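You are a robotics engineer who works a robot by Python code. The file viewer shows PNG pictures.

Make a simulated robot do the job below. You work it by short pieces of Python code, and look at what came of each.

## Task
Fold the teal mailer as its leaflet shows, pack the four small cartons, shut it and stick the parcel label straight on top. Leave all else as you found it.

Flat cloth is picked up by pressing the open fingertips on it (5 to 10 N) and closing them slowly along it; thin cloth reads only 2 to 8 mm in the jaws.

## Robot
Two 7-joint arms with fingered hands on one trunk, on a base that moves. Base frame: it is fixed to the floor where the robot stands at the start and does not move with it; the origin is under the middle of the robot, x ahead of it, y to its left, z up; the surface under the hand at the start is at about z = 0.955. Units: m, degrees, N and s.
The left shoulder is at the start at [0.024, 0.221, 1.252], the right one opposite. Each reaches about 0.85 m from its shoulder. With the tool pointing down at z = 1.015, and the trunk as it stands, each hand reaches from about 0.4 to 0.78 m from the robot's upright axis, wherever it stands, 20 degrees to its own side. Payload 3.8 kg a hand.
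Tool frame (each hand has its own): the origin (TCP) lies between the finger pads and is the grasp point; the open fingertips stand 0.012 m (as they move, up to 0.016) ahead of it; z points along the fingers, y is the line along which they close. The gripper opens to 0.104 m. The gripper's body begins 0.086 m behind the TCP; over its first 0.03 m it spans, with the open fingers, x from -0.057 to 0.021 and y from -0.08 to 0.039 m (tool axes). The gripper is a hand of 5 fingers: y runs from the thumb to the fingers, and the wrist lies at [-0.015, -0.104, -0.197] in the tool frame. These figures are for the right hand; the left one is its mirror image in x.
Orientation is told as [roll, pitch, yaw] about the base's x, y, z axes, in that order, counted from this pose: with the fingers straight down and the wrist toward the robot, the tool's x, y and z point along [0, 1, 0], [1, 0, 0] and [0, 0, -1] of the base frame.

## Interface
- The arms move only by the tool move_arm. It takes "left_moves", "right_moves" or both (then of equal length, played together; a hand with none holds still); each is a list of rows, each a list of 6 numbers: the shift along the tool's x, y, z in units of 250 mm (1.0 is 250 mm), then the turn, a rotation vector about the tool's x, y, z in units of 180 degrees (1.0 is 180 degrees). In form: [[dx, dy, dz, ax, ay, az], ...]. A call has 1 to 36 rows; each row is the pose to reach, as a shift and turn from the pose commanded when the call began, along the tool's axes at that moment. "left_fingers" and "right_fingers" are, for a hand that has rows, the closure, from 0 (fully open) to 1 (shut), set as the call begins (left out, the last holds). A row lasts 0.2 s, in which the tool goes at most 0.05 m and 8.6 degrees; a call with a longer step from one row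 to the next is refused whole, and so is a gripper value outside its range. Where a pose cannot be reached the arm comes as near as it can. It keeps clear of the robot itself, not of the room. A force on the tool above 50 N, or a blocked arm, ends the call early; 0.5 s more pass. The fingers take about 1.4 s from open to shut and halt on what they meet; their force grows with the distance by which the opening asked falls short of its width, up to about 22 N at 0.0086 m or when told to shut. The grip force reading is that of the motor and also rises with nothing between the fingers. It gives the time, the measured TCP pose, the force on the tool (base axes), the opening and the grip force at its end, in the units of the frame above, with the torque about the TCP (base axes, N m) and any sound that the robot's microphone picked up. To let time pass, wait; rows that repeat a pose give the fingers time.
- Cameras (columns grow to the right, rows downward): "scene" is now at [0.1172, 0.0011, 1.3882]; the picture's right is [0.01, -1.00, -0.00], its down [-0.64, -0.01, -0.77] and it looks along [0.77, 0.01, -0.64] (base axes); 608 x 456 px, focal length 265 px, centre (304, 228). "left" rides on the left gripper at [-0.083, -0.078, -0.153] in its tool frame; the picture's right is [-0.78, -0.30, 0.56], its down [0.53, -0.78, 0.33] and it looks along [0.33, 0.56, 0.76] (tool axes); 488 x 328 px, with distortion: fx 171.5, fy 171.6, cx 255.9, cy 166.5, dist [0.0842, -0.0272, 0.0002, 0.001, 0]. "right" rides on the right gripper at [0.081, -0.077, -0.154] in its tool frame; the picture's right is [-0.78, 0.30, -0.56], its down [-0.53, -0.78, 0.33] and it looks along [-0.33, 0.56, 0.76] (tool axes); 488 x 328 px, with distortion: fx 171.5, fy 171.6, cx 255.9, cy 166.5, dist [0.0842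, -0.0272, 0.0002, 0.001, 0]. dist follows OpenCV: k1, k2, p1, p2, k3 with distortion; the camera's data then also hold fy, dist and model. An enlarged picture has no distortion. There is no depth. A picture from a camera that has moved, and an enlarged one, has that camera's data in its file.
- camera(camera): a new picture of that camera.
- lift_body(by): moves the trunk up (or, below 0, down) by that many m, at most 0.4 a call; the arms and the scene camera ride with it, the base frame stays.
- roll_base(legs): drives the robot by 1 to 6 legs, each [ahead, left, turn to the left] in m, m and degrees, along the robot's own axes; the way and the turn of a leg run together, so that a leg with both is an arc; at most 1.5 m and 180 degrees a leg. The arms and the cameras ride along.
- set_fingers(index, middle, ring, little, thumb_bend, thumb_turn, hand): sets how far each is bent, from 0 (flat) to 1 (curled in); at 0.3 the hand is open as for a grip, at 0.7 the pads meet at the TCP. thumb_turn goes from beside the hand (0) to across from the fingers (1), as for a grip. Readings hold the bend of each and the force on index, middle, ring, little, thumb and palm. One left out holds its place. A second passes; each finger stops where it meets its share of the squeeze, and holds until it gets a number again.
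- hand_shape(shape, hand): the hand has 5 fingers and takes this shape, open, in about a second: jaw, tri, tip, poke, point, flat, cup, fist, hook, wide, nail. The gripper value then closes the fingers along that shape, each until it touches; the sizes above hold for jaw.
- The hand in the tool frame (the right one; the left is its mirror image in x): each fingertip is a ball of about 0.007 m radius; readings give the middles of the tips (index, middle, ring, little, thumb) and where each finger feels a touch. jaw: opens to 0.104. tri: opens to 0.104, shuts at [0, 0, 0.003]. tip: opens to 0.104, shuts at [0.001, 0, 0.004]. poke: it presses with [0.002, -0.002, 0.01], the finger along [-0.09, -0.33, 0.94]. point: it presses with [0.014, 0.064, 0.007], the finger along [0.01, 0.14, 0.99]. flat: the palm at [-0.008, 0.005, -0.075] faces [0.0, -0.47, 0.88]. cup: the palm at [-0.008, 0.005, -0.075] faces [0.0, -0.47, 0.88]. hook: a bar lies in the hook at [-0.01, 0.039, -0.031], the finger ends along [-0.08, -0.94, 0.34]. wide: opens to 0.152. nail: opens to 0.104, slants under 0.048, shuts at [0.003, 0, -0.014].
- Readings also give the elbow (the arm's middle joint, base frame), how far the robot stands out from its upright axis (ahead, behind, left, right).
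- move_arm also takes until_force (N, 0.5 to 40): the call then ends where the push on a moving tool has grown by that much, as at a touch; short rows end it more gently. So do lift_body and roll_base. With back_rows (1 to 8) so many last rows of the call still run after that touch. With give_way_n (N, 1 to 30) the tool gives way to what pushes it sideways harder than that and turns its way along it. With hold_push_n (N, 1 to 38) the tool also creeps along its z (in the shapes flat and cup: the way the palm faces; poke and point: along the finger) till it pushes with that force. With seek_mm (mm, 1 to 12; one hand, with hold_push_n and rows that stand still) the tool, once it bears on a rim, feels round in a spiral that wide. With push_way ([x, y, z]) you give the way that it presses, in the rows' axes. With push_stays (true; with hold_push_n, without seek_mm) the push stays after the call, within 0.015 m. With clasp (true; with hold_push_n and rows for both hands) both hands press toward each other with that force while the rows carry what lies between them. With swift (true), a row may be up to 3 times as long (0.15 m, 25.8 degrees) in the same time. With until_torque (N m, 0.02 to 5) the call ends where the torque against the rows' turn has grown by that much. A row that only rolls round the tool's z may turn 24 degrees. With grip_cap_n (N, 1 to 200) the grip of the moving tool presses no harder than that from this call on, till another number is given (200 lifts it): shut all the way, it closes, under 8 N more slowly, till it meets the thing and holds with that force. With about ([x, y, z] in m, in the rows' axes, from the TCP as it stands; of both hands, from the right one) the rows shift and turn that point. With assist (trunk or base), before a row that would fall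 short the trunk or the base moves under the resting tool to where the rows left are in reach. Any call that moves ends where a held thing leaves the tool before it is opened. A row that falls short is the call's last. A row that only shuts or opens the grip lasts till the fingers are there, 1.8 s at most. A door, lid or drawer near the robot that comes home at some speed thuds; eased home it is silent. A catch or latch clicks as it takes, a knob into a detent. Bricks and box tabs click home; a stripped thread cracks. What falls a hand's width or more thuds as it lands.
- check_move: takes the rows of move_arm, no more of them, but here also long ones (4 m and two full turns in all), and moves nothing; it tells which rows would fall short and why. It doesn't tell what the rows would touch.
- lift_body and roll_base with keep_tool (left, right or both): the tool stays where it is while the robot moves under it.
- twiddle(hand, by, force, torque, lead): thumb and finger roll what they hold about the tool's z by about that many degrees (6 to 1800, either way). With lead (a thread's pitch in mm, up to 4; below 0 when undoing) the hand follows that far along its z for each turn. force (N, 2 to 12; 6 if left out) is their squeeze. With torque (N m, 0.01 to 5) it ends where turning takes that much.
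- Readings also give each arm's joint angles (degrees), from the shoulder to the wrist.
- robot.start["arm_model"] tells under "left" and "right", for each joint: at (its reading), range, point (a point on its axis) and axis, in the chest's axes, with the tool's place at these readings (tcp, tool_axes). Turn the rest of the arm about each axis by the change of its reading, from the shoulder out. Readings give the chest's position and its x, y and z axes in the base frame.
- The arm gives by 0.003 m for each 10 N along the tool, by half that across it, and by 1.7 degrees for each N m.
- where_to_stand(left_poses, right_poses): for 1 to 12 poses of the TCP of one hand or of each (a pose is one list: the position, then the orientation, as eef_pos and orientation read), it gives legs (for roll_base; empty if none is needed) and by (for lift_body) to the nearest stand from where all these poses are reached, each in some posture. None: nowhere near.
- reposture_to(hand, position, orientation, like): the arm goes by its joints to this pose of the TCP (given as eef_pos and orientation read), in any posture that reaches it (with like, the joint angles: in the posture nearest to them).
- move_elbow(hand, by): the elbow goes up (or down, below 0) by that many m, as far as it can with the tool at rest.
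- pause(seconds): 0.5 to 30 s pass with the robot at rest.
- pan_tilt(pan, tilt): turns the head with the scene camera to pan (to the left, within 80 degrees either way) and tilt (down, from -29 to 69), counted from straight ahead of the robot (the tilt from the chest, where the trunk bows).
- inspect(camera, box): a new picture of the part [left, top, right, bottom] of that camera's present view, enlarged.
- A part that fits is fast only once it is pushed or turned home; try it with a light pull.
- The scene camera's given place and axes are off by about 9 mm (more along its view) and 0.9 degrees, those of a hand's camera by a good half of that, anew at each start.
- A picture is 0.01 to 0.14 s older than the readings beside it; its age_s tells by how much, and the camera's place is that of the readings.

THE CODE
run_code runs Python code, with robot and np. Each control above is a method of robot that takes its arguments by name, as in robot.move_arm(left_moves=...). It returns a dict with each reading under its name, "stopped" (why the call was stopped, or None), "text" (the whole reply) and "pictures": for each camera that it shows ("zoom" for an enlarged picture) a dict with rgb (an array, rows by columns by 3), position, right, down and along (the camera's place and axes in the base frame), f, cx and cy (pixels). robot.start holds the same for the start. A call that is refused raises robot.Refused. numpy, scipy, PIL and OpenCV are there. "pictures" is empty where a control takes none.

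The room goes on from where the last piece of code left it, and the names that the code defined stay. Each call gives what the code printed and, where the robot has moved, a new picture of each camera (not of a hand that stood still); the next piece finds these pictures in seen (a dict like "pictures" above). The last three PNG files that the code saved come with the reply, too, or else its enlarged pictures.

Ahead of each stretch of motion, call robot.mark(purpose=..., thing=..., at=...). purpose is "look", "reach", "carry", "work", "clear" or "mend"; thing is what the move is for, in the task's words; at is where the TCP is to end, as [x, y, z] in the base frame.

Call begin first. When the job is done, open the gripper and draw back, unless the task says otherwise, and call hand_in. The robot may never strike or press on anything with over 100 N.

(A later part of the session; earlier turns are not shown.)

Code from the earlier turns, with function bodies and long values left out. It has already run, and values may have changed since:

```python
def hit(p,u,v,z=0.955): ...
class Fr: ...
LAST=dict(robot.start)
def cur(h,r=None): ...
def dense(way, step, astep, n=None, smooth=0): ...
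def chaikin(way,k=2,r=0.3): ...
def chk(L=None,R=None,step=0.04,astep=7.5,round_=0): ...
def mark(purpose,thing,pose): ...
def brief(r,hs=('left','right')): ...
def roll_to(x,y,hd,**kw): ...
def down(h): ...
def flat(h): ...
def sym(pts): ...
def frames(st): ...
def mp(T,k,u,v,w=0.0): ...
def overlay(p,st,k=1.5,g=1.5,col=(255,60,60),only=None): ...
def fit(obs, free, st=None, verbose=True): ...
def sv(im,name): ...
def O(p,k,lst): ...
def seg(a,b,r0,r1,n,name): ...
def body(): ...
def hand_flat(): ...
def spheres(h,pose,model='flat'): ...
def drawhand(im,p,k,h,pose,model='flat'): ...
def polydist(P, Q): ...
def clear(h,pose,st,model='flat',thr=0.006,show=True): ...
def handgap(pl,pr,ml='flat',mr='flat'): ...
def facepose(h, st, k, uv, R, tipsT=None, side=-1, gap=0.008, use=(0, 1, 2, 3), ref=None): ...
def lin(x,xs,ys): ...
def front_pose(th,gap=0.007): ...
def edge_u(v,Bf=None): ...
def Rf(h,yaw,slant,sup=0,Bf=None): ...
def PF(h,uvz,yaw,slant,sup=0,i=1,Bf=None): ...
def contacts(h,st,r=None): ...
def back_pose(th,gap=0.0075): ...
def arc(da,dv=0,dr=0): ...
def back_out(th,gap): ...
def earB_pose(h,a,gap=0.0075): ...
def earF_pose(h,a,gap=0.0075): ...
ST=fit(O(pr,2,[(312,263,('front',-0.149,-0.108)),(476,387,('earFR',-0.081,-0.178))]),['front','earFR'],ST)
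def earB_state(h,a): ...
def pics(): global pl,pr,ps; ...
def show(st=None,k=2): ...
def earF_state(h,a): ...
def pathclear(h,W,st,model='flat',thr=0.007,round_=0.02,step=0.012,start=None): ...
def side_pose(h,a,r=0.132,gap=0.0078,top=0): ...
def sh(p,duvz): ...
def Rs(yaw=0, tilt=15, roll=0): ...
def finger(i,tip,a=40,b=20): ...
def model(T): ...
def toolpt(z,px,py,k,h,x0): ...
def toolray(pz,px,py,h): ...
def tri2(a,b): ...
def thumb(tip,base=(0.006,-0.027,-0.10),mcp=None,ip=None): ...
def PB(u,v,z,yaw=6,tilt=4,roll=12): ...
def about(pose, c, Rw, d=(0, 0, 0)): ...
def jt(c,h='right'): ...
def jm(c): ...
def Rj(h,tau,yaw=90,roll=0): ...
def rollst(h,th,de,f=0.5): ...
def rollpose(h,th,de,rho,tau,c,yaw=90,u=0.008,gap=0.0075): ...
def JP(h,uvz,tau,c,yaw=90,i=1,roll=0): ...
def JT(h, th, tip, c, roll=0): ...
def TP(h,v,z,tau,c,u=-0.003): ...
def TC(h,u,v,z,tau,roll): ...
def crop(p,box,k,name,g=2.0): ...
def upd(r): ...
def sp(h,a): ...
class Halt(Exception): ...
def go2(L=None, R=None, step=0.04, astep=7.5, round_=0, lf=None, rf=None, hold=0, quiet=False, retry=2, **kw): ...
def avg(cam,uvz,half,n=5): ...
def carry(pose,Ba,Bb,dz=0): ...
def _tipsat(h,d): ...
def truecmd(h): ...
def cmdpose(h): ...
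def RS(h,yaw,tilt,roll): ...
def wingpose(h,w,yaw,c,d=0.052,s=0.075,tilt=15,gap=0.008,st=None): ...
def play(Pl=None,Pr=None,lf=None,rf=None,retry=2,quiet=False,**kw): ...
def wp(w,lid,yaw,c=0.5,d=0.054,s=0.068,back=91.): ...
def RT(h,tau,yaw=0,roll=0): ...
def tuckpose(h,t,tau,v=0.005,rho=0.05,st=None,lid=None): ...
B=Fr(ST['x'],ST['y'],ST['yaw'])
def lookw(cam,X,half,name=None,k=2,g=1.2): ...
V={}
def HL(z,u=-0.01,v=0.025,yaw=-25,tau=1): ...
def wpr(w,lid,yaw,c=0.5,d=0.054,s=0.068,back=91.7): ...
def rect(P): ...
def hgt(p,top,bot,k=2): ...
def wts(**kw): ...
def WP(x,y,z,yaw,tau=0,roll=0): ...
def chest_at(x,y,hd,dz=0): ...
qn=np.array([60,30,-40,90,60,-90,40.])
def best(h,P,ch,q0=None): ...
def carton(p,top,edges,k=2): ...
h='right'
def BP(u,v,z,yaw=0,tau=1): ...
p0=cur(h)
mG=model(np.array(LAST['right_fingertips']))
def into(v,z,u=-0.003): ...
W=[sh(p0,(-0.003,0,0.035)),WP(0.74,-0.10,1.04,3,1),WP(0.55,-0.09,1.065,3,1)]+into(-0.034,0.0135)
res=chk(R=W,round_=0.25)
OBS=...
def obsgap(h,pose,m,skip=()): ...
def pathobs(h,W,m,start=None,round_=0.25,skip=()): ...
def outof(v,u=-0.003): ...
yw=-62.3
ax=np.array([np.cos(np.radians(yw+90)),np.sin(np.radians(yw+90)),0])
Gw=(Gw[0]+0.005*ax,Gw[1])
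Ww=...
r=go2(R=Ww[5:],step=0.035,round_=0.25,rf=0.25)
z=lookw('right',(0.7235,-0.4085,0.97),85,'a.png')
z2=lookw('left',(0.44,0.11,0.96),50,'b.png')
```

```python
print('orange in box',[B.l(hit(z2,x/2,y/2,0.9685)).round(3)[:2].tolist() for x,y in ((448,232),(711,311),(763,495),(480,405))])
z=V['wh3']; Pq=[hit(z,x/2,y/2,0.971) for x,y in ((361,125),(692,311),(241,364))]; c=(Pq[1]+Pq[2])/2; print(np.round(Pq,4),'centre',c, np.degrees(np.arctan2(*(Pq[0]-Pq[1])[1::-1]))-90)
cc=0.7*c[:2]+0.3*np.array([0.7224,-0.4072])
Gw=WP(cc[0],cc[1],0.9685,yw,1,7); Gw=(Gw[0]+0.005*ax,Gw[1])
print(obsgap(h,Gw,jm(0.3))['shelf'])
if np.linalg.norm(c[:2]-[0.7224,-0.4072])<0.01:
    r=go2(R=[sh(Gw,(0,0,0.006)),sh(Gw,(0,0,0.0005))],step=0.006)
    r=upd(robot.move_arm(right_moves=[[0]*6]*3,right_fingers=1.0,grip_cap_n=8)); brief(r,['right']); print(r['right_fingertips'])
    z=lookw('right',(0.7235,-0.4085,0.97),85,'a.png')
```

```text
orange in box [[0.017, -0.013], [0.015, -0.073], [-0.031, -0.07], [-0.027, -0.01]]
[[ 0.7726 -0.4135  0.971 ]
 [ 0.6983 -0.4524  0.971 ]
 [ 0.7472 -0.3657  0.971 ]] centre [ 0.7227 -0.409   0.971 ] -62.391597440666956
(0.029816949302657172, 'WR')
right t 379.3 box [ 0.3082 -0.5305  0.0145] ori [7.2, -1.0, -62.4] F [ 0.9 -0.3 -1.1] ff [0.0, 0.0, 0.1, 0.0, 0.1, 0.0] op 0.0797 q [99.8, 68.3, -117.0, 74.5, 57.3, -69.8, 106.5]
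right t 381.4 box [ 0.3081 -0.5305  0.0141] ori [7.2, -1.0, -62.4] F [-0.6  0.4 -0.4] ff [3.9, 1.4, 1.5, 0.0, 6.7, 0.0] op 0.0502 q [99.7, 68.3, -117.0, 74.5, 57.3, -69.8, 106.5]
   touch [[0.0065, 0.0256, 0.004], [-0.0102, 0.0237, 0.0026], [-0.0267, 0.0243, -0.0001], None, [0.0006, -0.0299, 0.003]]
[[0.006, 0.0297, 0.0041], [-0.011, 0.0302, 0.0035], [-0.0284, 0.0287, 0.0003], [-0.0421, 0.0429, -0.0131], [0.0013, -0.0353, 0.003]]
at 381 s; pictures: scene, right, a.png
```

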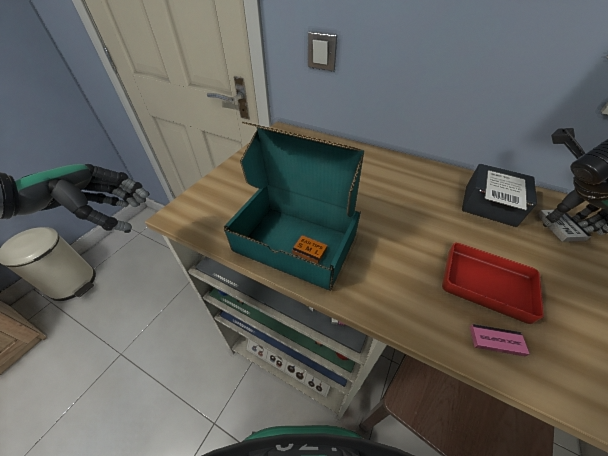

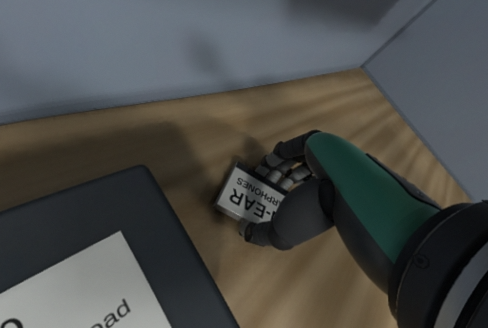

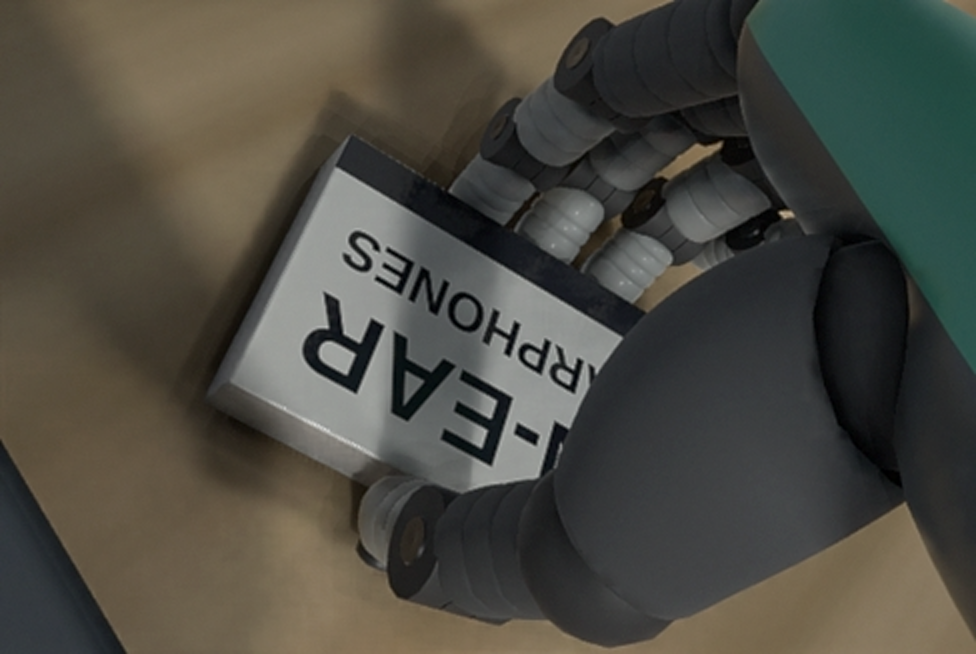

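```python
def BP(u,v,z,yaw=0,tau=1,roll=0): return (B.w((u,v,z)),RT('right',tau,yaw,roll))
def into(v,z,u=-0.003,roll=0):
    return [BP(-0.045,-0.185,0.114,5,1,roll),BP(-0.09,-0.11,0.114,5,1,roll),BP(-0.078,max(min(v,-0.01),-0.035),0.112,3,1,roll),BP(u-0.008,v,0.097,0,1,roll),BP(u,v,0.06,0,1,roll),BP(u,v,z+0.008,0,1,roll)]
def outof(v,u=-0.003,roll=0): return into(v,0,u,roll)[:5][::-1]
p0=cur(h); mG=model(np.array(LAST['right_fingertips']))
W=[(p0[0]-0.012*ax+[0,0,0.016],p0[1]),(p0[0]-0.085*ax+[0,0,0.038],p0[1]),WP(0.58,-0.38,1.045,-45,1,7),WP(0.535,-0.17,1.065,-10,1,7)]+into(0.045,0.016,-0.005,7)
pathclear(h,W,ST,mG,thr=0.008,round_=0.25,start=p0); pathobs(h,W,mG)
res=chk(R=W,round_=0.25)
if 'every row is in reach' in res['text']:
    mark('carry','white carton',BP(-0.005,0.045,0.016))
    r=go2(R=W[:1],step=0.007,retry=0)
    if r['right_opening']>0.04:
        r=go2(R=W[1:],step=0.03,round_=0.25,retry=0)
        r=go2(R=[BP(-0.005,0.045,0.0165,0,1,7)],step=0.004,retry=0)
    show()
```

```text
77 {'shelf': (0.023, 'WR', 1, [0.713, -0.413, 0.985])}
24 rows: right hand would fall short: row 14, 15, 16, 17 (row 14: joint 4 at its end (1 is at the shoulder); short by 0.039 m and 2.0 degrees; another posture of the arm reaches the last pose; with assist the robot looks for a place from which the rows are in reach)
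right fingertips at the last pose, as now bent (base frame): [[0.464, 0.186, 0.974], [0.463, 0.169, 0.972], [0.462, 0.152, 0.974], [0.475, 0.136, 0.986], [0.398, 0.183, 0.973]]
at 381 s; pictures: scene
```

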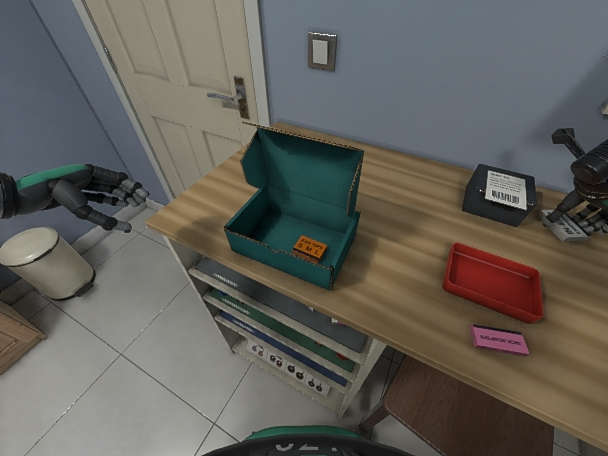

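```python
qnL=np.array([55,40,-40,70,110,-60,10.])
PR=(('hov',WP(0.57,-0.25,1.06,-25,1,7)),('entry',BP(-0.09,-0.11,0.114,5,1,7)),('boxL',BP(-0.005,0.045,0.016,0,1,7)),('pink',WP(0.379,-0.247,0.968,12,1)),('yel',WP(0.39,-0.49,0.968,-64,1)),
    ('lid0',BP(0.045,0.02,0.26,0,0)),('lid60',BP(-0.045,0.02,0.125,0,25)),('lid90',BP(-0.09,0.02,0.09,0,10)),('lab',WP(0.668,-0.252,1.029,-5.5,55)),('stick',BP(-0.03,0,0.135,0,55)))
PL=(('stop',(B.w((0.035,0.085,0.055)),RS('left',35,25,0))),('press',(B.w((0.04,0.0,0.09)),RT('left',10,-70))))
for stand in ((-0.03,0.06,-3),(-0.05,0.05,-3),(-0.06,0.08,-8),(-0.05,0.04,-10),(-0.07,0.04,-12)):
    ch=chest_at(*stand); out=[]
    for hh,PP in (('right',PR),('left',PL)):
        for n,P in PP:
            q,m,j,e,re_,pts=best(hh,P,ch,qn if hh=='right' else qnL); out.append('%s %.0f(j%d) r%.2f%s'%(n,m,j,re_,' MISS' if e>0.002 else ''))
    print(stand); print('   ',' | '.join(out))
```

```text
(-0.03, 0.06, -3)
    hov 48(j6) r0.49 | entry 11(j4) r0.30 | boxL 28(j2) r0.48 | pink 18(j4) r0.34 | yel 32(j1) r0.44 | lid0 24(j2) r0.53 | lid60 22(j2) r0.40 | lid90 24(j2) r0.39 | lab 64(j2) r0.52 | stick 18(j6) r0.39 | stop 35(j6) r0.56 | press 46(j4) r0.45
(-0.05, 0.05, -3)
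    hov 49(j6) r0.50 | entry 16(j4) r0.33 | boxL 25(j2) r0.50 | pink 22(j4) r0.35 | yel 34(j6) r0.45 | lid0 20(j2) r0.55 | lid60 22(j2) r0.42 | lid90 23(j2) r0.41 | lab 61(j2) r0.53 | stick 21(j6) r0.41 | stop 33(j6) r0.58 | press 52(j4) r0.47
(-0.06, 0.08, -8)
    hov 50(j6) r0.54 | entry 19(j4) r0.34 | boxL 24(j2) r0.50 | pink 30(j4) r0.39 | yel 43(j6) r0.49 | lid0 18(j2) r0.56 | lid60 20(j6) r0.41 | lid90 25(j2) r0.41 | lab 52(j2) r0.57 | stick 27(j6) r0.40 | stop 36(j6) r0.56 | press 49(j4) r0.46
(-0.05, 0.04, -10)
    hov 51(j6) r0.53 | entry 22(j4) r0.35 | boxL 15(j2) r0.53 | pink 27(j4) r0.37 | yel 41(j6) r0.47 | lid0 8(j2) r0.58 | lid60 17(j2) r0.44 | lid90 17(j2) r0.44 | lab 51(j2) r0.56 | stick 23(j2) r0.43 | stop 33(j6) r0.56 | press 45(j4) r0.45
(-0.07, 0.04, -12)
    hov 51(j2) r0.56 | entry 27(j4) r0.38 | boxL 11(j2) r0.55 | pink 33(j4) r0.40 | yel 39(j6) r0.49 | lid0 1(j2) r0.60 | lid60 16(j2) r0.46 | lid90 16(j2) r0.46 | lab 41(j2) r0.58 | stick 21(j2) r0.45 | stop 32(j6) r0.57 | press 48(j4) r0.46
at 381 s; pictures: none, as the robot has not moved
```

```python
W=[(p0[0]-0.012*ax+[0,0,0.016],p0[1]),(p0[0]-0.085*ax+[0,0,0.038],p0[1]),WP(0.58,-0.38,1.045,-45,1,7),WP(0.55,-0.22,1.065,-18,1,7)]
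pathobs(h,W,mG); res=chk(R=W,round_=0.25)
if 'every row is in reach' in res['text']:
    mark('carry','white carton',BP(-0.005,0.045,0.016))
    r=go2(R=W[:1],step=0.007,retry=0)
    if r['right_opening']>0.04:
        r=go2(R=W[1:],step=0.03,round_=0.25,retry=0)
        r=roll_to(-0.055,0.08,-4,keep_tool='right')
        print(r['right_eef_pos'],r['right_elbow'])
    show()
    W=into(0.045,0.016,-0.005,7); pathclear(h,W,ST,mG,thr=0.008,round_=0.25,start=cur(h)); chk(R=W,round_=0.25)
```

```text
30 {'shelf': (0.023, 'WR', 1, [0.713, -0.413, 0.985])}
9 rows: every row is in reach
right fingertips at the last pose, as now bent (base frame): [[0.578, -0.224, 1.062], [0.573, -0.24, 1.06], [0.567, -0.256, 1.061], [0.575, -0.275, 1.073], [0.514, -0.208, 1.061]]
right t 382.4 box [ 0.2971 -0.5366  0.0308] ori [7.2, -1.1, -62.4] F [-0.   0.6  0.5] ff [4.4, 2.1, 1.1, 0.0, 7.6, 0.0] op 0.0494 q [101.9, 71.7, -116.1, 78.6, 56.0, -72.4, 105.6]
   touch [[0.0074, 0.025, 0.004], [-0.0114, 0.0245, 0.0038], [-0.0272, 0.0235, -0.0002], None, [0.0012, -0.0297, 0.003]]
right t 385.3 box [ 0.1223 -0.3539  0.108 ] ori [6.7, -1.1, -18.2] F [ 0.7  0.1 -0.1] ff [4.1, 2.0, 1.7, 0.1, 7.9, 0.1] op 0.0491 q [107.2, 89.1, -104.9, 131.7, 52.3, -80.8, 89.6]
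   touch [[0.0077, 0.0238, 0.003], [-0.0112, 0.0244, 0.0044], [-0.0274, 0.0232, -0.0001], None, [-0.0004, -0.0296, 0.0026]]
left t 389.8 box [-0.0543  0.1901  0.1392] ori [-44.9, 0.0, 0.4] F [ 0.9 -0.4  0.4] ff [0.0, 0.0, 0.0, 0.0, 0.0, 0.0] op 0.0613 q [54.3, 101.9, -62.2, 120.7, 124.9, -27.7, 18.0]
right t 389.8 box [ 0.1237 -0.3588  0.107 ] ori [7.0, -1.4, -18.2] F [-0.5 -0.2  0.4] ff [4.1, 2.1, 2.0, 0.0, 8.2, 0.0] op 0.0487 q [104.9, 50.6, -107.9, 86.9, 68.9, -54.3, 62.2]
   touch [[0.006, 0.0239, 0.0031], [-0.0115, 0.0247, 0.0036], [-0.0276, 0.0231, 0.0003], None, [-0.0015, -0.0313, 0.0031]]
base [-0.0543, 0.0742, -4.3]
[0.5502, -0.2265, 1.062] [0.1382, -0.371, 1.2929]
15 rows: every row is in reach
right fingertips at the last pose, as now bent (base frame): [[0.465, 0.186, 0.977], [0.465, 0.17, 0.975], [0.463, 0.153, 0.977], [0.477, 0.136, 0.988], [0.4, 0.183, 0.976]]
at 390 s; pictures: scene, right, left, a.png, b.png, c.png
```

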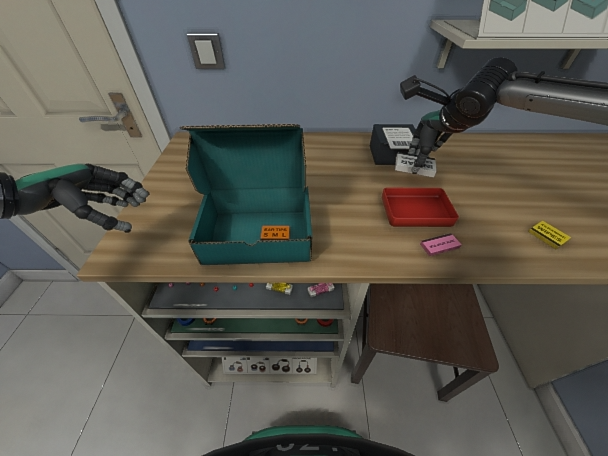

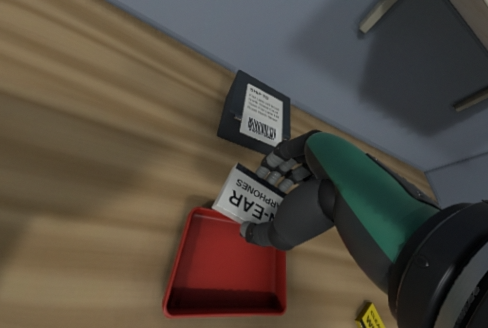

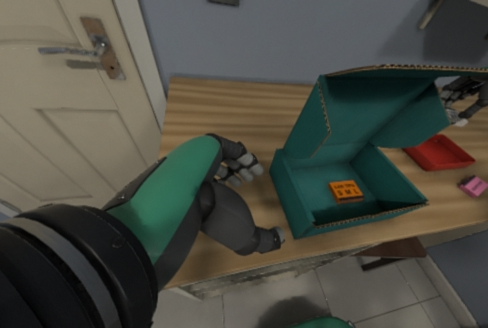

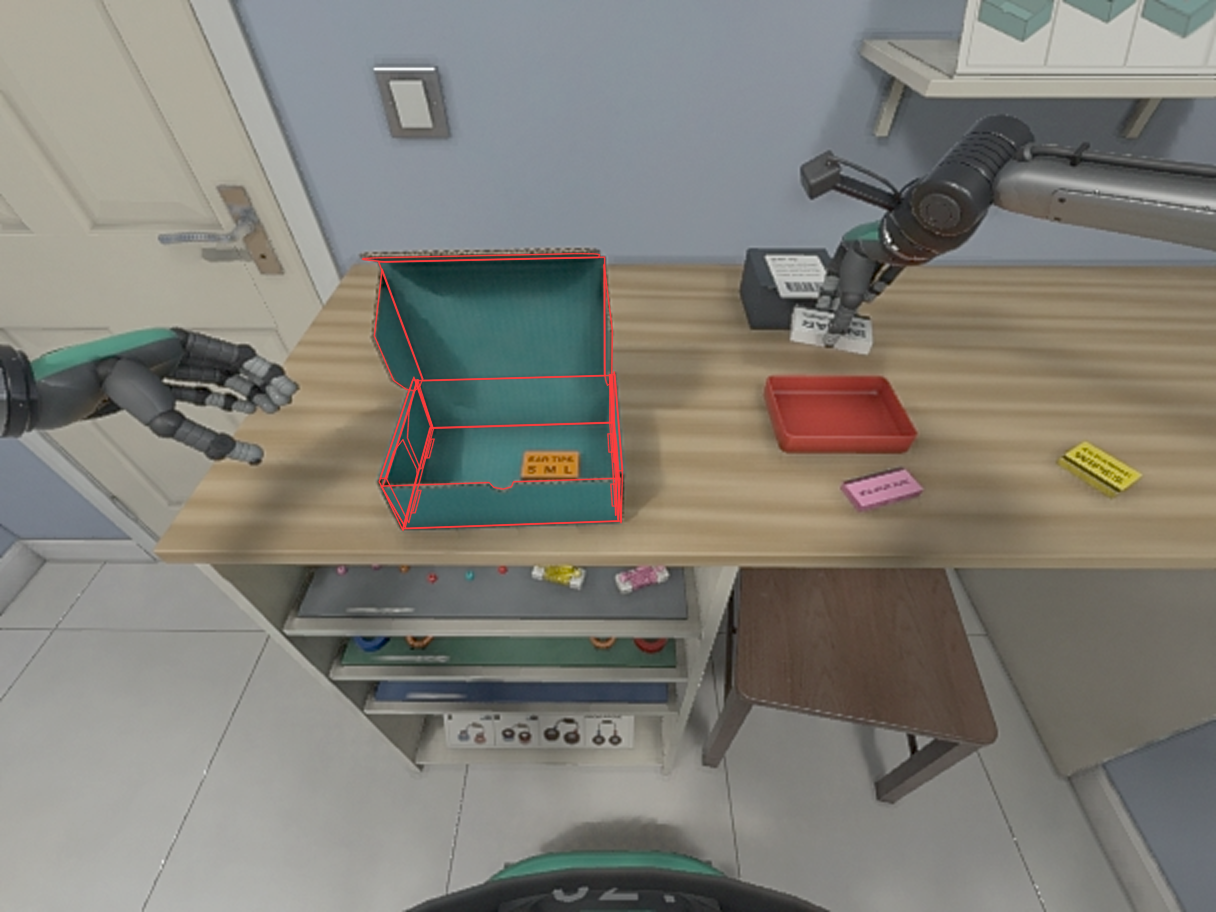

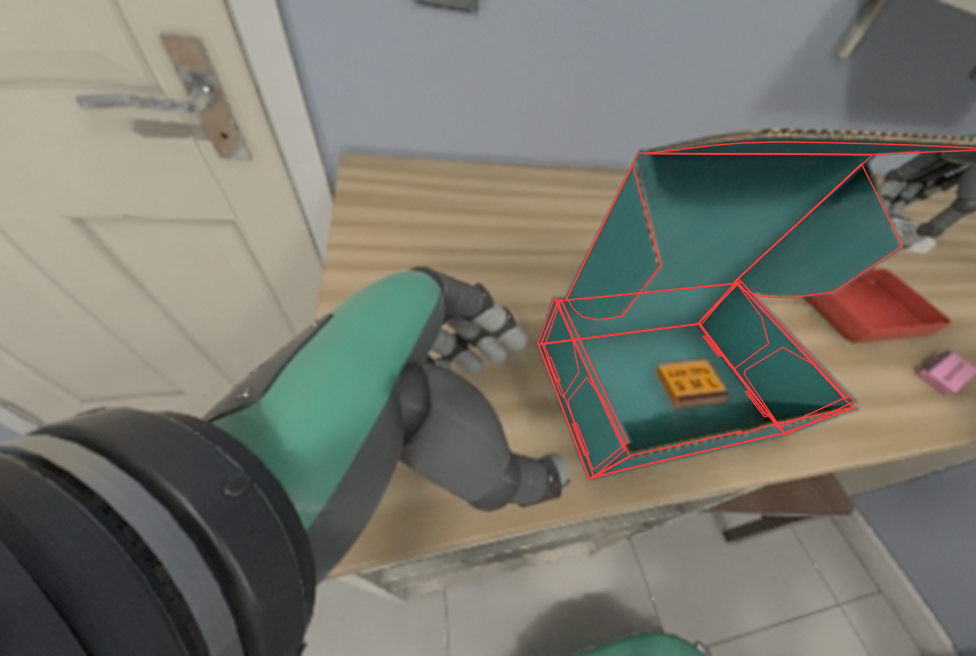

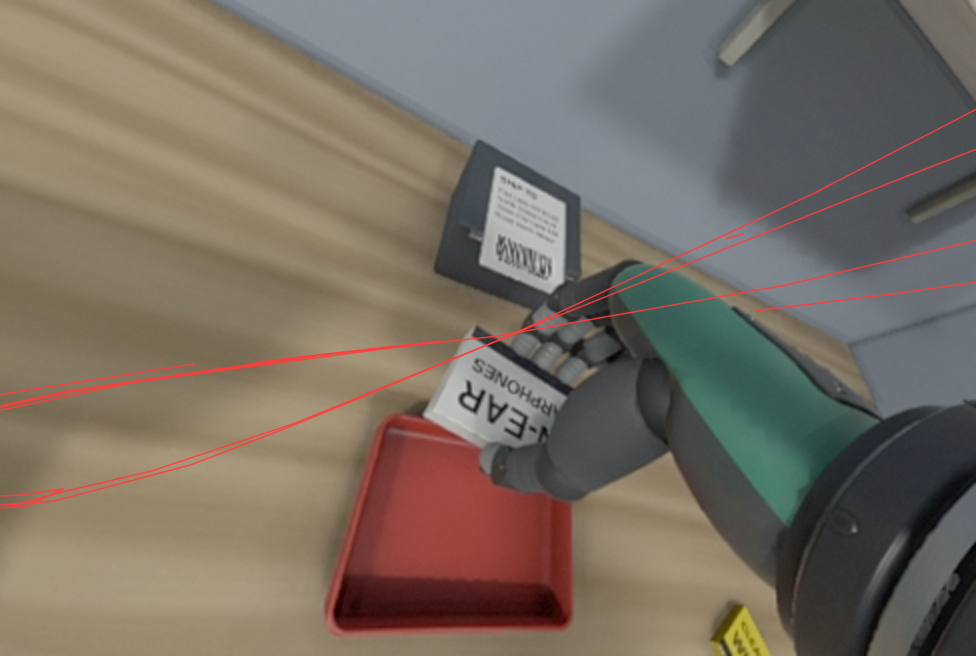

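```python
V['ye2']=lookw('scene',(0.386,-0.49,0.965),51,'a.png'); V['pk2']=lookw('scene',(0.379,-0.25,0.965),51); V['lab3']=lookw('right',(0.71,-0.256,1.03),45,'b.png')
print([handgap(cur('left'),w,jm(0.4),mG) for w in W[3:]])
mark('carry','white carton',BP(-0.005,0.045,0.016))
r=go2(R=W,step=0.03,round_=0.25,retry=0)
r=go2(R=[BP(-0.005,0.045,0.0165,0,1,7)],step=0.004,retry=0)
z2=lookw('left',(0.44,0.15,0.97),70,'c.png')
```

```text
[(0.088, 'cam', 'cam'), (0.087, 'thumb', 'cam'), (0.065, 'thumb', 'cam')]
right t 394.2 box [-0.0046  0.0449  0.0239] ori [7.1, -0.8, -1.9] F [0.2 0.9 0. ] ff [4.2, 1.9, 1.2, 0.0, 7.5, 0.1] op 0.0481 q [95.0, 3.6, -106.7, 88.5, 52.8, -66.4, 98.5]
   touch [[0.0058, 0.0248, 0.004], [-0.0105, 0.0245, 0.004], [-0.0271, 0.0227, 0.0006], None, [-0.0003, -0.0297, 0.0035]]
right t 395.0 box [-0.0055  0.0445  0.0206] ori [7.2, -0.9, -2.4] F [-0.2 -0.2  3.3] ff [4.7, 1.9, 1.3, 0.1, 7.5, 0.0] op 0.0482 q [95.5, 3.2, -107.9, 88.4, 52.9, -65.9, 99.9]
   touch [[0.0052, 0.0256, 0.0045], [-0.0108, 0.0232, 0.0042], [-0.0272, 0.023, 0.0002], None, [0.0005, -0.0308, 0.0027]]
at 395 s; pictures: scene, right, a.png, b.png, c.png
```

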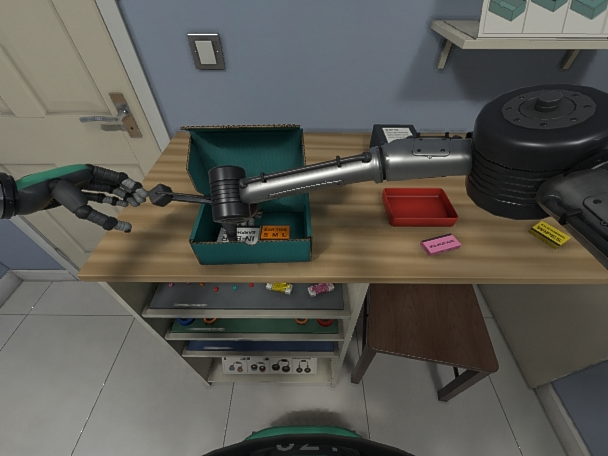

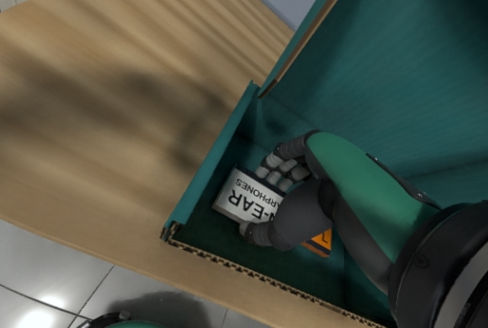

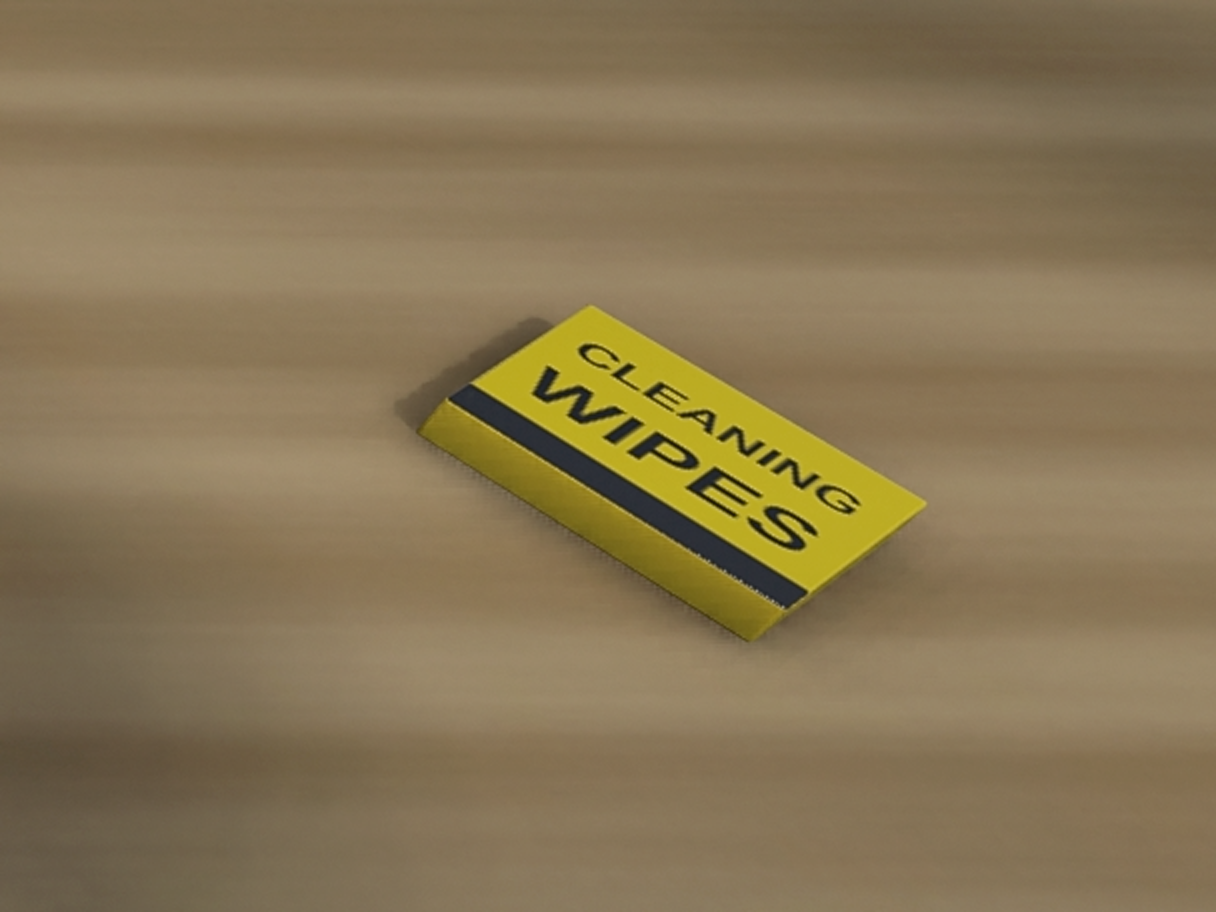

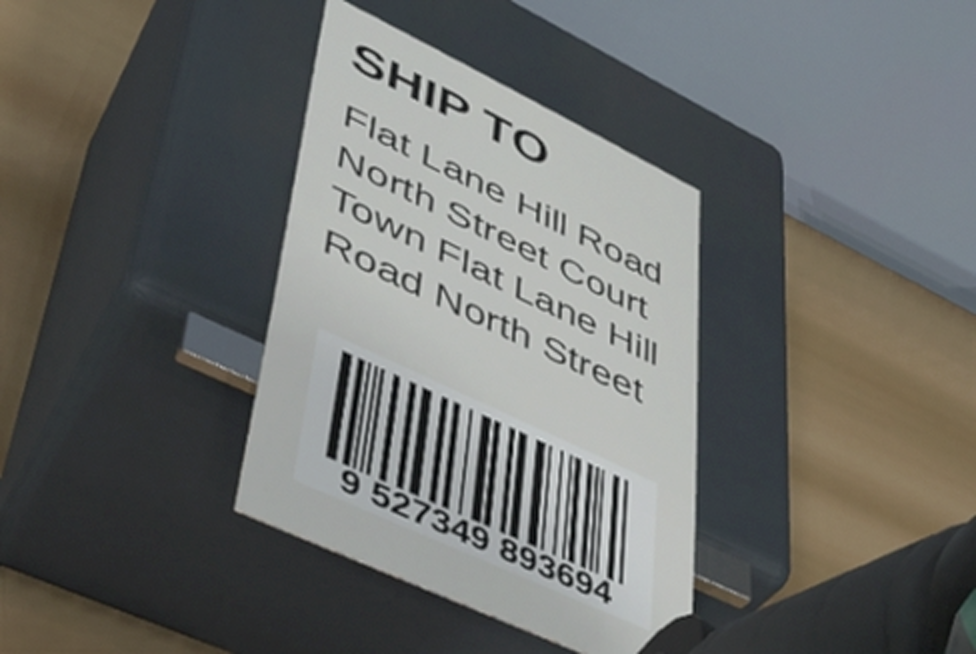

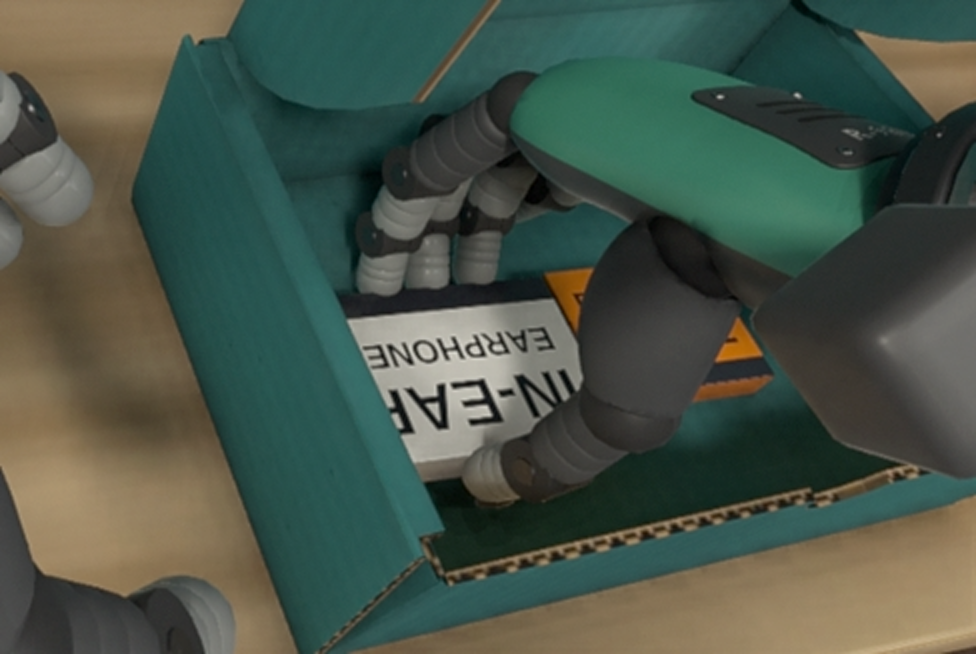

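```python
z3=lookw('right',B.w((-0.008,0.03,0.015)),85,'a.png',2,1.5)
z4=lookw('scene',B.w((-0.008,0.0,0.015)),51,'b.png',2,1.3)
print(LAST['right_moment'],LAST['right_mean force'] if 'right_mean force' in LAST else '', B.l(truecmd('right')[0]))
```

```text
[0.02, 0.02, -0.01]  [-0.0059  0.0446  0.0175]
at 395 s; pictures: scene, a.png, b.png
```

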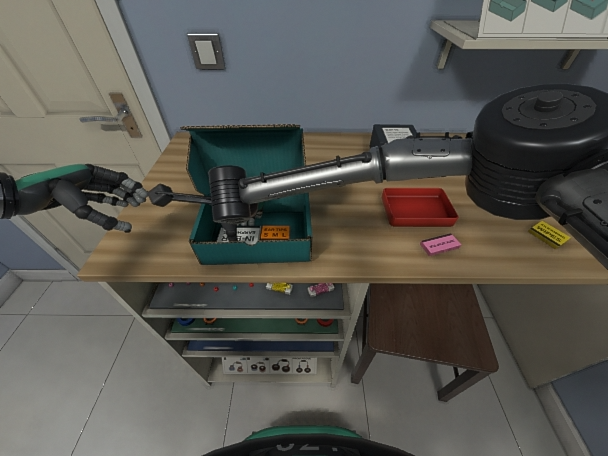

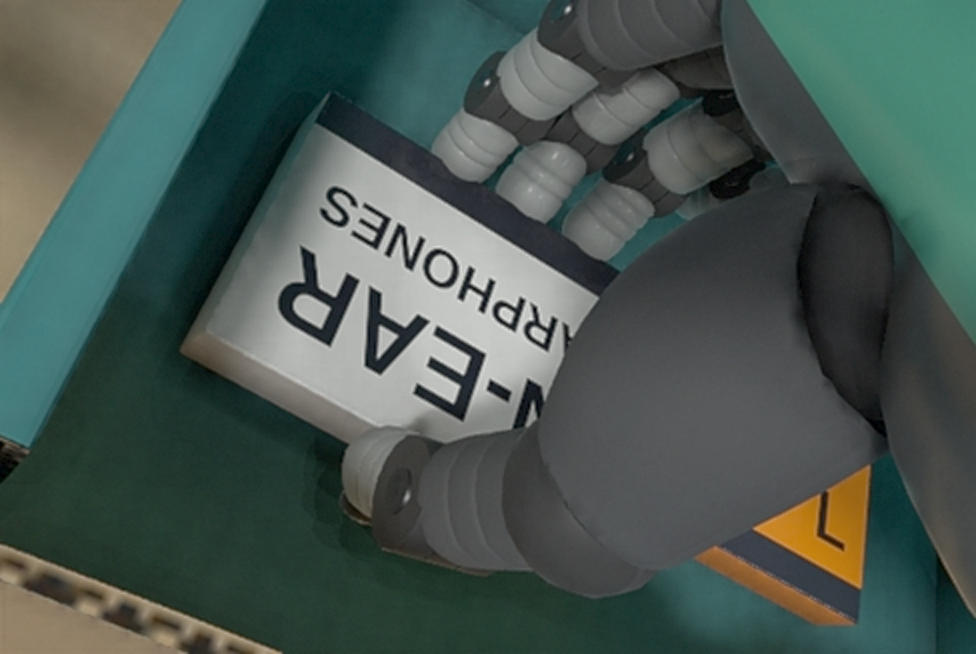

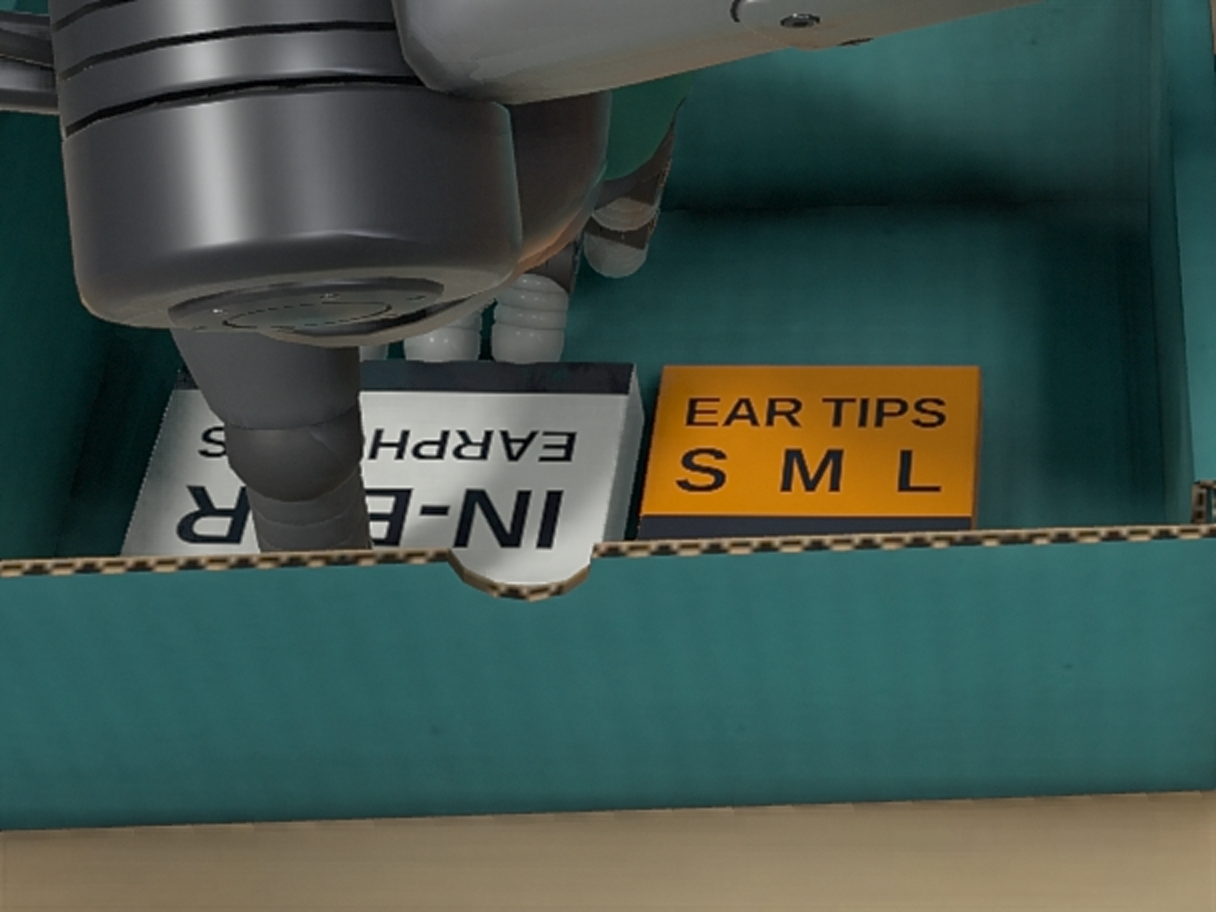

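```python
print('yellow'); Py=carton(V['ye2'],((447,400),(591,305),(927,502),(786,609)),(((447,400),(418,432)),((786,609),(751,642))))
yp=12.3; axp=np.array([np.cos(np.radians(yp+90)),np.sin(np.radians(yp+90)),0])
Gp=WP(0.3791,-0.2517,0.9685,yp,1); Gp=(Gp[0]+0.005*axp,Gp[1])
W=outof(0.045,-0.005,7)[:4]+[BP(-0.085,-0.2,0.11,8),(Gp[0]+[0,0.03,0.085],Gp[1]),(Gp[0]+[0,0,0.035],Gp[1])]
pathclear(h,W,ST,jm(0.4),thr=0.005,round_=0.25); pathobs(h,W+[Gp],jm(0.45))
res=chk(R=W+[Gp],round_=0.25)
if 'every row is in reach' in res['text']:
    mark('clear','white carton',W[0])
    r=go2(R=[BP(-0.005,0.045,0.021,0,1,7)],rf=0.41,hold=1,quiet=True)
    mark('reach','pink carton',Gp)
    r=go2(R=W,step=0.033,round_=0.25)
    print(r['right_eef_pos'])
    V['pk3']=lookw('right',(0.379,-0.2517,0.967),80,'a.png')
    z2=lookw('scene',B.w((-0.008,0.0,0.015)),55,'b.png',2,1.3)
```

```text
yellow
h [0.009  0.0092] (array([ 0.3883, -0.5044]), 0.0592, 0.0494, 'short-axis yaw', np.float64(-63.5), np.float64(-63.9)) [[0.404, -0.469], [0.426, -0.513], [0.373, -0.54], [0.351, -0.496]]
50 {'tray': (-0.006, 'ring', 49, [0.378, -0.247, 0.968])}
15 rows: every row is in reach
right fingertips at the last pose, as now bent (base frame): [[0.405, -0.234, 0.965], [0.409, -0.251, 0.965], [0.411, -0.267, 0.969], [0.429, -0.279, 0.982], [0.343, -0.254, 0.965]]
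right t 399.9 box [-0.0474 -0.3842  0.0496] ori [-0.4, -1.2, 12.4] F [-0.4 -0.3  0.9] ff [0.0, 0.0, 0.0, 0.1, 0.0, 0.1] op 0.0625 q [102.7, 83.0, -111.6, 121.0, 65.9, -45.2, 31.0]
[0.3783, -0.2454, 1.0046]
at 400 s; pictures: scene, right, a.png, b.png
```

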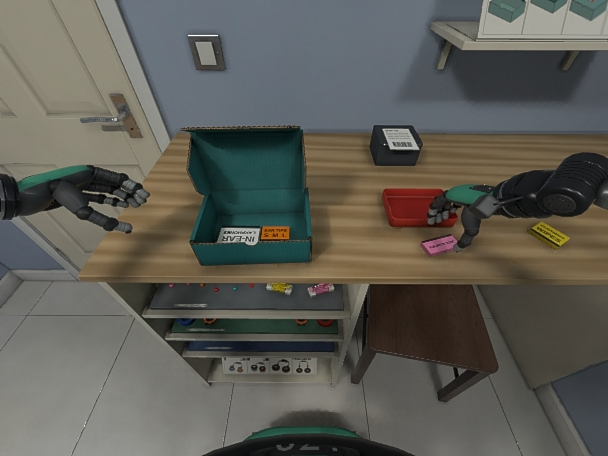

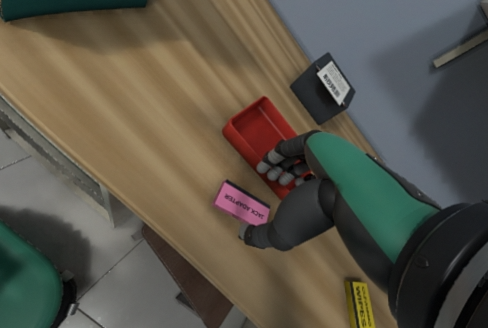

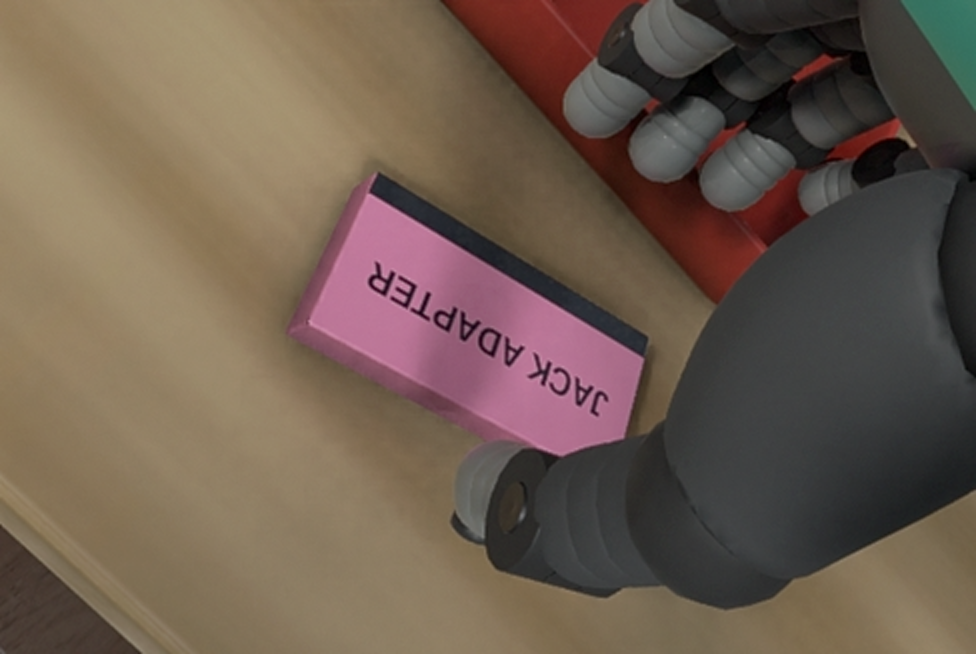

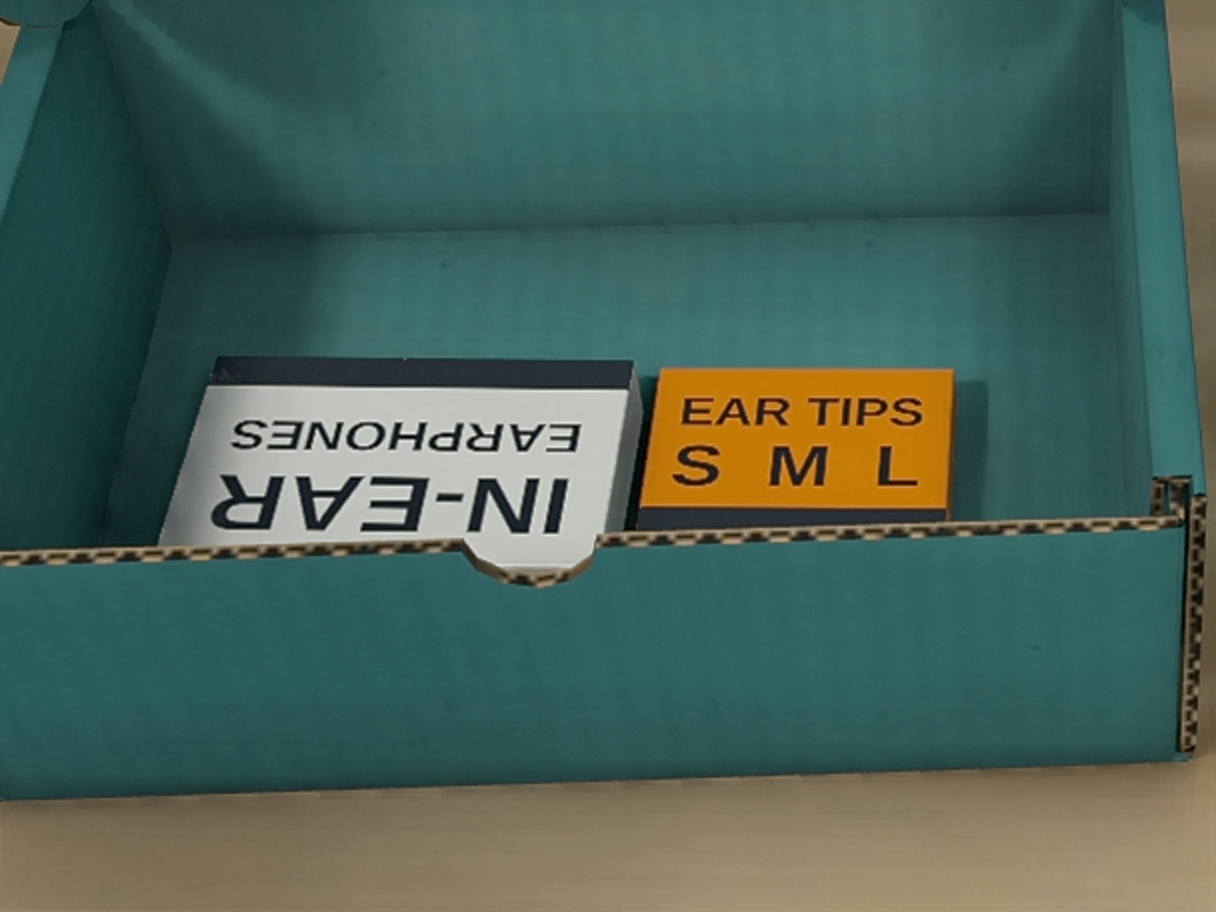

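```python
p=V['pk1']; Ht=hgt(p,(797,140),(728,245)); print('tray h',Ht,[hit(p,x/2,y/2,0.956+Ht).round(4) for x,y in ((75,175),(760,155))],[hit(p,x/2,y/2,0.956).round(4) for x,y in ((40,270),(700,255))])
z=V['pk3']; Pq=[hit(z,x/2,y/2,0.9668) for x,y in ((378,173),(649,338),(308,322))]; c=(Pq[1]+Pq[2])/2; print(np.round(Pq,4),'centre',c)
print('tray bottom from hand cam',[hit(z,x/2,y/2,0.956).round(4) for x,y in ((443,2),(715,300))])
a,b=hit(p,37,87,0.956+Ht),hit(p,380,77,0.956+Ht); ty=np.degrees(np.arctan2(*(a-b)[1::-1]))-90; Ft=Fr(*((a+b)/2)[:2],ty); ctr=Ft.w((0.056,0,0)); OBS['tray']=(Fr(ctr[0],ctr[1],ty),(0.056,0.08),(0,0.001+Ht)); print(ty,ctr)
for yaw_,cc_,dx,dy in ((12.3,0.55,0.005,0),(12.3,0.55,0.01,-0.003),(6,0.52,0.008,-0.003),(3,0.5,0.008,-0.004)):
    G=WP(c[0],c[1],0.9685,yaw_,1); G=(G[0]+G[1]@np.array([dx,dy,0]),G[1]); print(yaw_,cc_,obsgap(h,G,jm(cc_))['tray'],obsgap(h,(G[0]+[0,0,0.01],G[1]),jm(cc_))['tray'])
```

```text
tray h 0.02756241864962683 [array([ 0.4427, -0.1675,  0.9836]), array([ 0.4321, -0.3007,  0.9836])] [array([ 0.4442, -0.1718,  0.956 ]), array([ 0.4323, -0.3038,  0.956 ])]
[[ 0.3899 -0.2132  0.9668]
 [ 0.4059 -0.2855  0.9668]
 [ 0.3567 -0.2203  0.9668]] centre [ 0.3813 -0.2529  0.9668]
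tray bottom from hand cam [array([ 0.4426, -0.2015,  0.956 ]), array([ 0.4354, -0.3036,  0.956 ])]
-4.581641050677078 [ 0.4935 -0.2386  0.955 ]
12.3 0.55 (1.4764901307733752e-05, 'ring') (0.004265308485128802, 'middle')
12.3 0.55 (0.004072647470263672, 'ring') (0.007735507980134244, 'middle')
6 0.52 (0.002814703775215102, 'middle') (0.005766640895730044, 'middle')
3 0.5 (0.0027794885640379796, 'middle') (0.005854411519160031, 'middle')
at 400 s; pictures: none, as the robot has not moved
```

```python
cc=0.7*c[:2]+0.3*np.array([0.3791,-0.2517])
Gp=WP(cc[0],cc[1],0.9665,12.3,1.5); Gp=(Gp[0]+Gp[1]@np.array([0.009,-0.0015,0]),Gp[1])
r=go2(R=[(Gp[0]+[-0.001,0,0.024],Gp[1]),(Gp[0]+[0,0,0.009],Gp[1])],step=0.007,rf=0.55)
r=go2(R=[Gp],step=0.003,until_force=2.5)
print(r['right_eef_pos'])
r=upd(robot.move_arm(right_moves=[[0]*6]*2,right_fingers=1.0,grip_cap_n=8)); brief(r,['right']); print(r['right_fingertips'])
z=lookw('right',(0.379,-0.2517,0.967),80,'a.png')
```

```text
right t 401.3 box [-0.0476 -0.3833  0.0208] ori [0.1, -1.4, 12.4] F [-0.6  0.4  0.4] ff [0.1, 0.0, 0.0, 0.1, 0.0, 0.0] op 0.0458 q [99.2, 82.1, -113.0, 119.7, 62.2, -41.0, 33.1]
right t 402.3 box [-0.0486 -0.3824  0.0126] ori [0.1, -1.4, 12.3] F [0.2 0.7 1.7] ff [0.1, 0.1, 0.0, 0.0, 1.7, 0.0] op 0.0458 q [98.1, 81.7, -113.3, 119.4, 60.6, -40.1, 34.4]
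   touch [None, None, None, None, [0.0026, -0.0353, 0.0114]]
[0.3772, -0.2436, 0.9676]
right t 403.8 box [-0.0484 -0.3837  0.0126] ori [0.0, -1.3, 12.4] F [-1.  -0.4  2.3] ff [4.8, 1.8, 2.0, 0.0, 10.8, 0.0] op 0.028 q [98.1, 81.8, -113.3, 119.4, 60.8, -40.1, 34.1]
   touch [[0.0059, 0.0133, 0.0038], [-0.0104, 0.0144, 0.0042], [-0.0268, 0.013, 0.001], None, [0.0013, -0.0223, 0.0052]]
[[0.0059, 0.019, 0.0041], [-0.0107, 0.0193, 0.0043], [-0.0285, 0.0178, 0.0007], [-0.0434, 0.0152, -0.0119], [-0.0009, -0.0254, 0.003]]
at 404 s; pictures: scene, right, a.png
```

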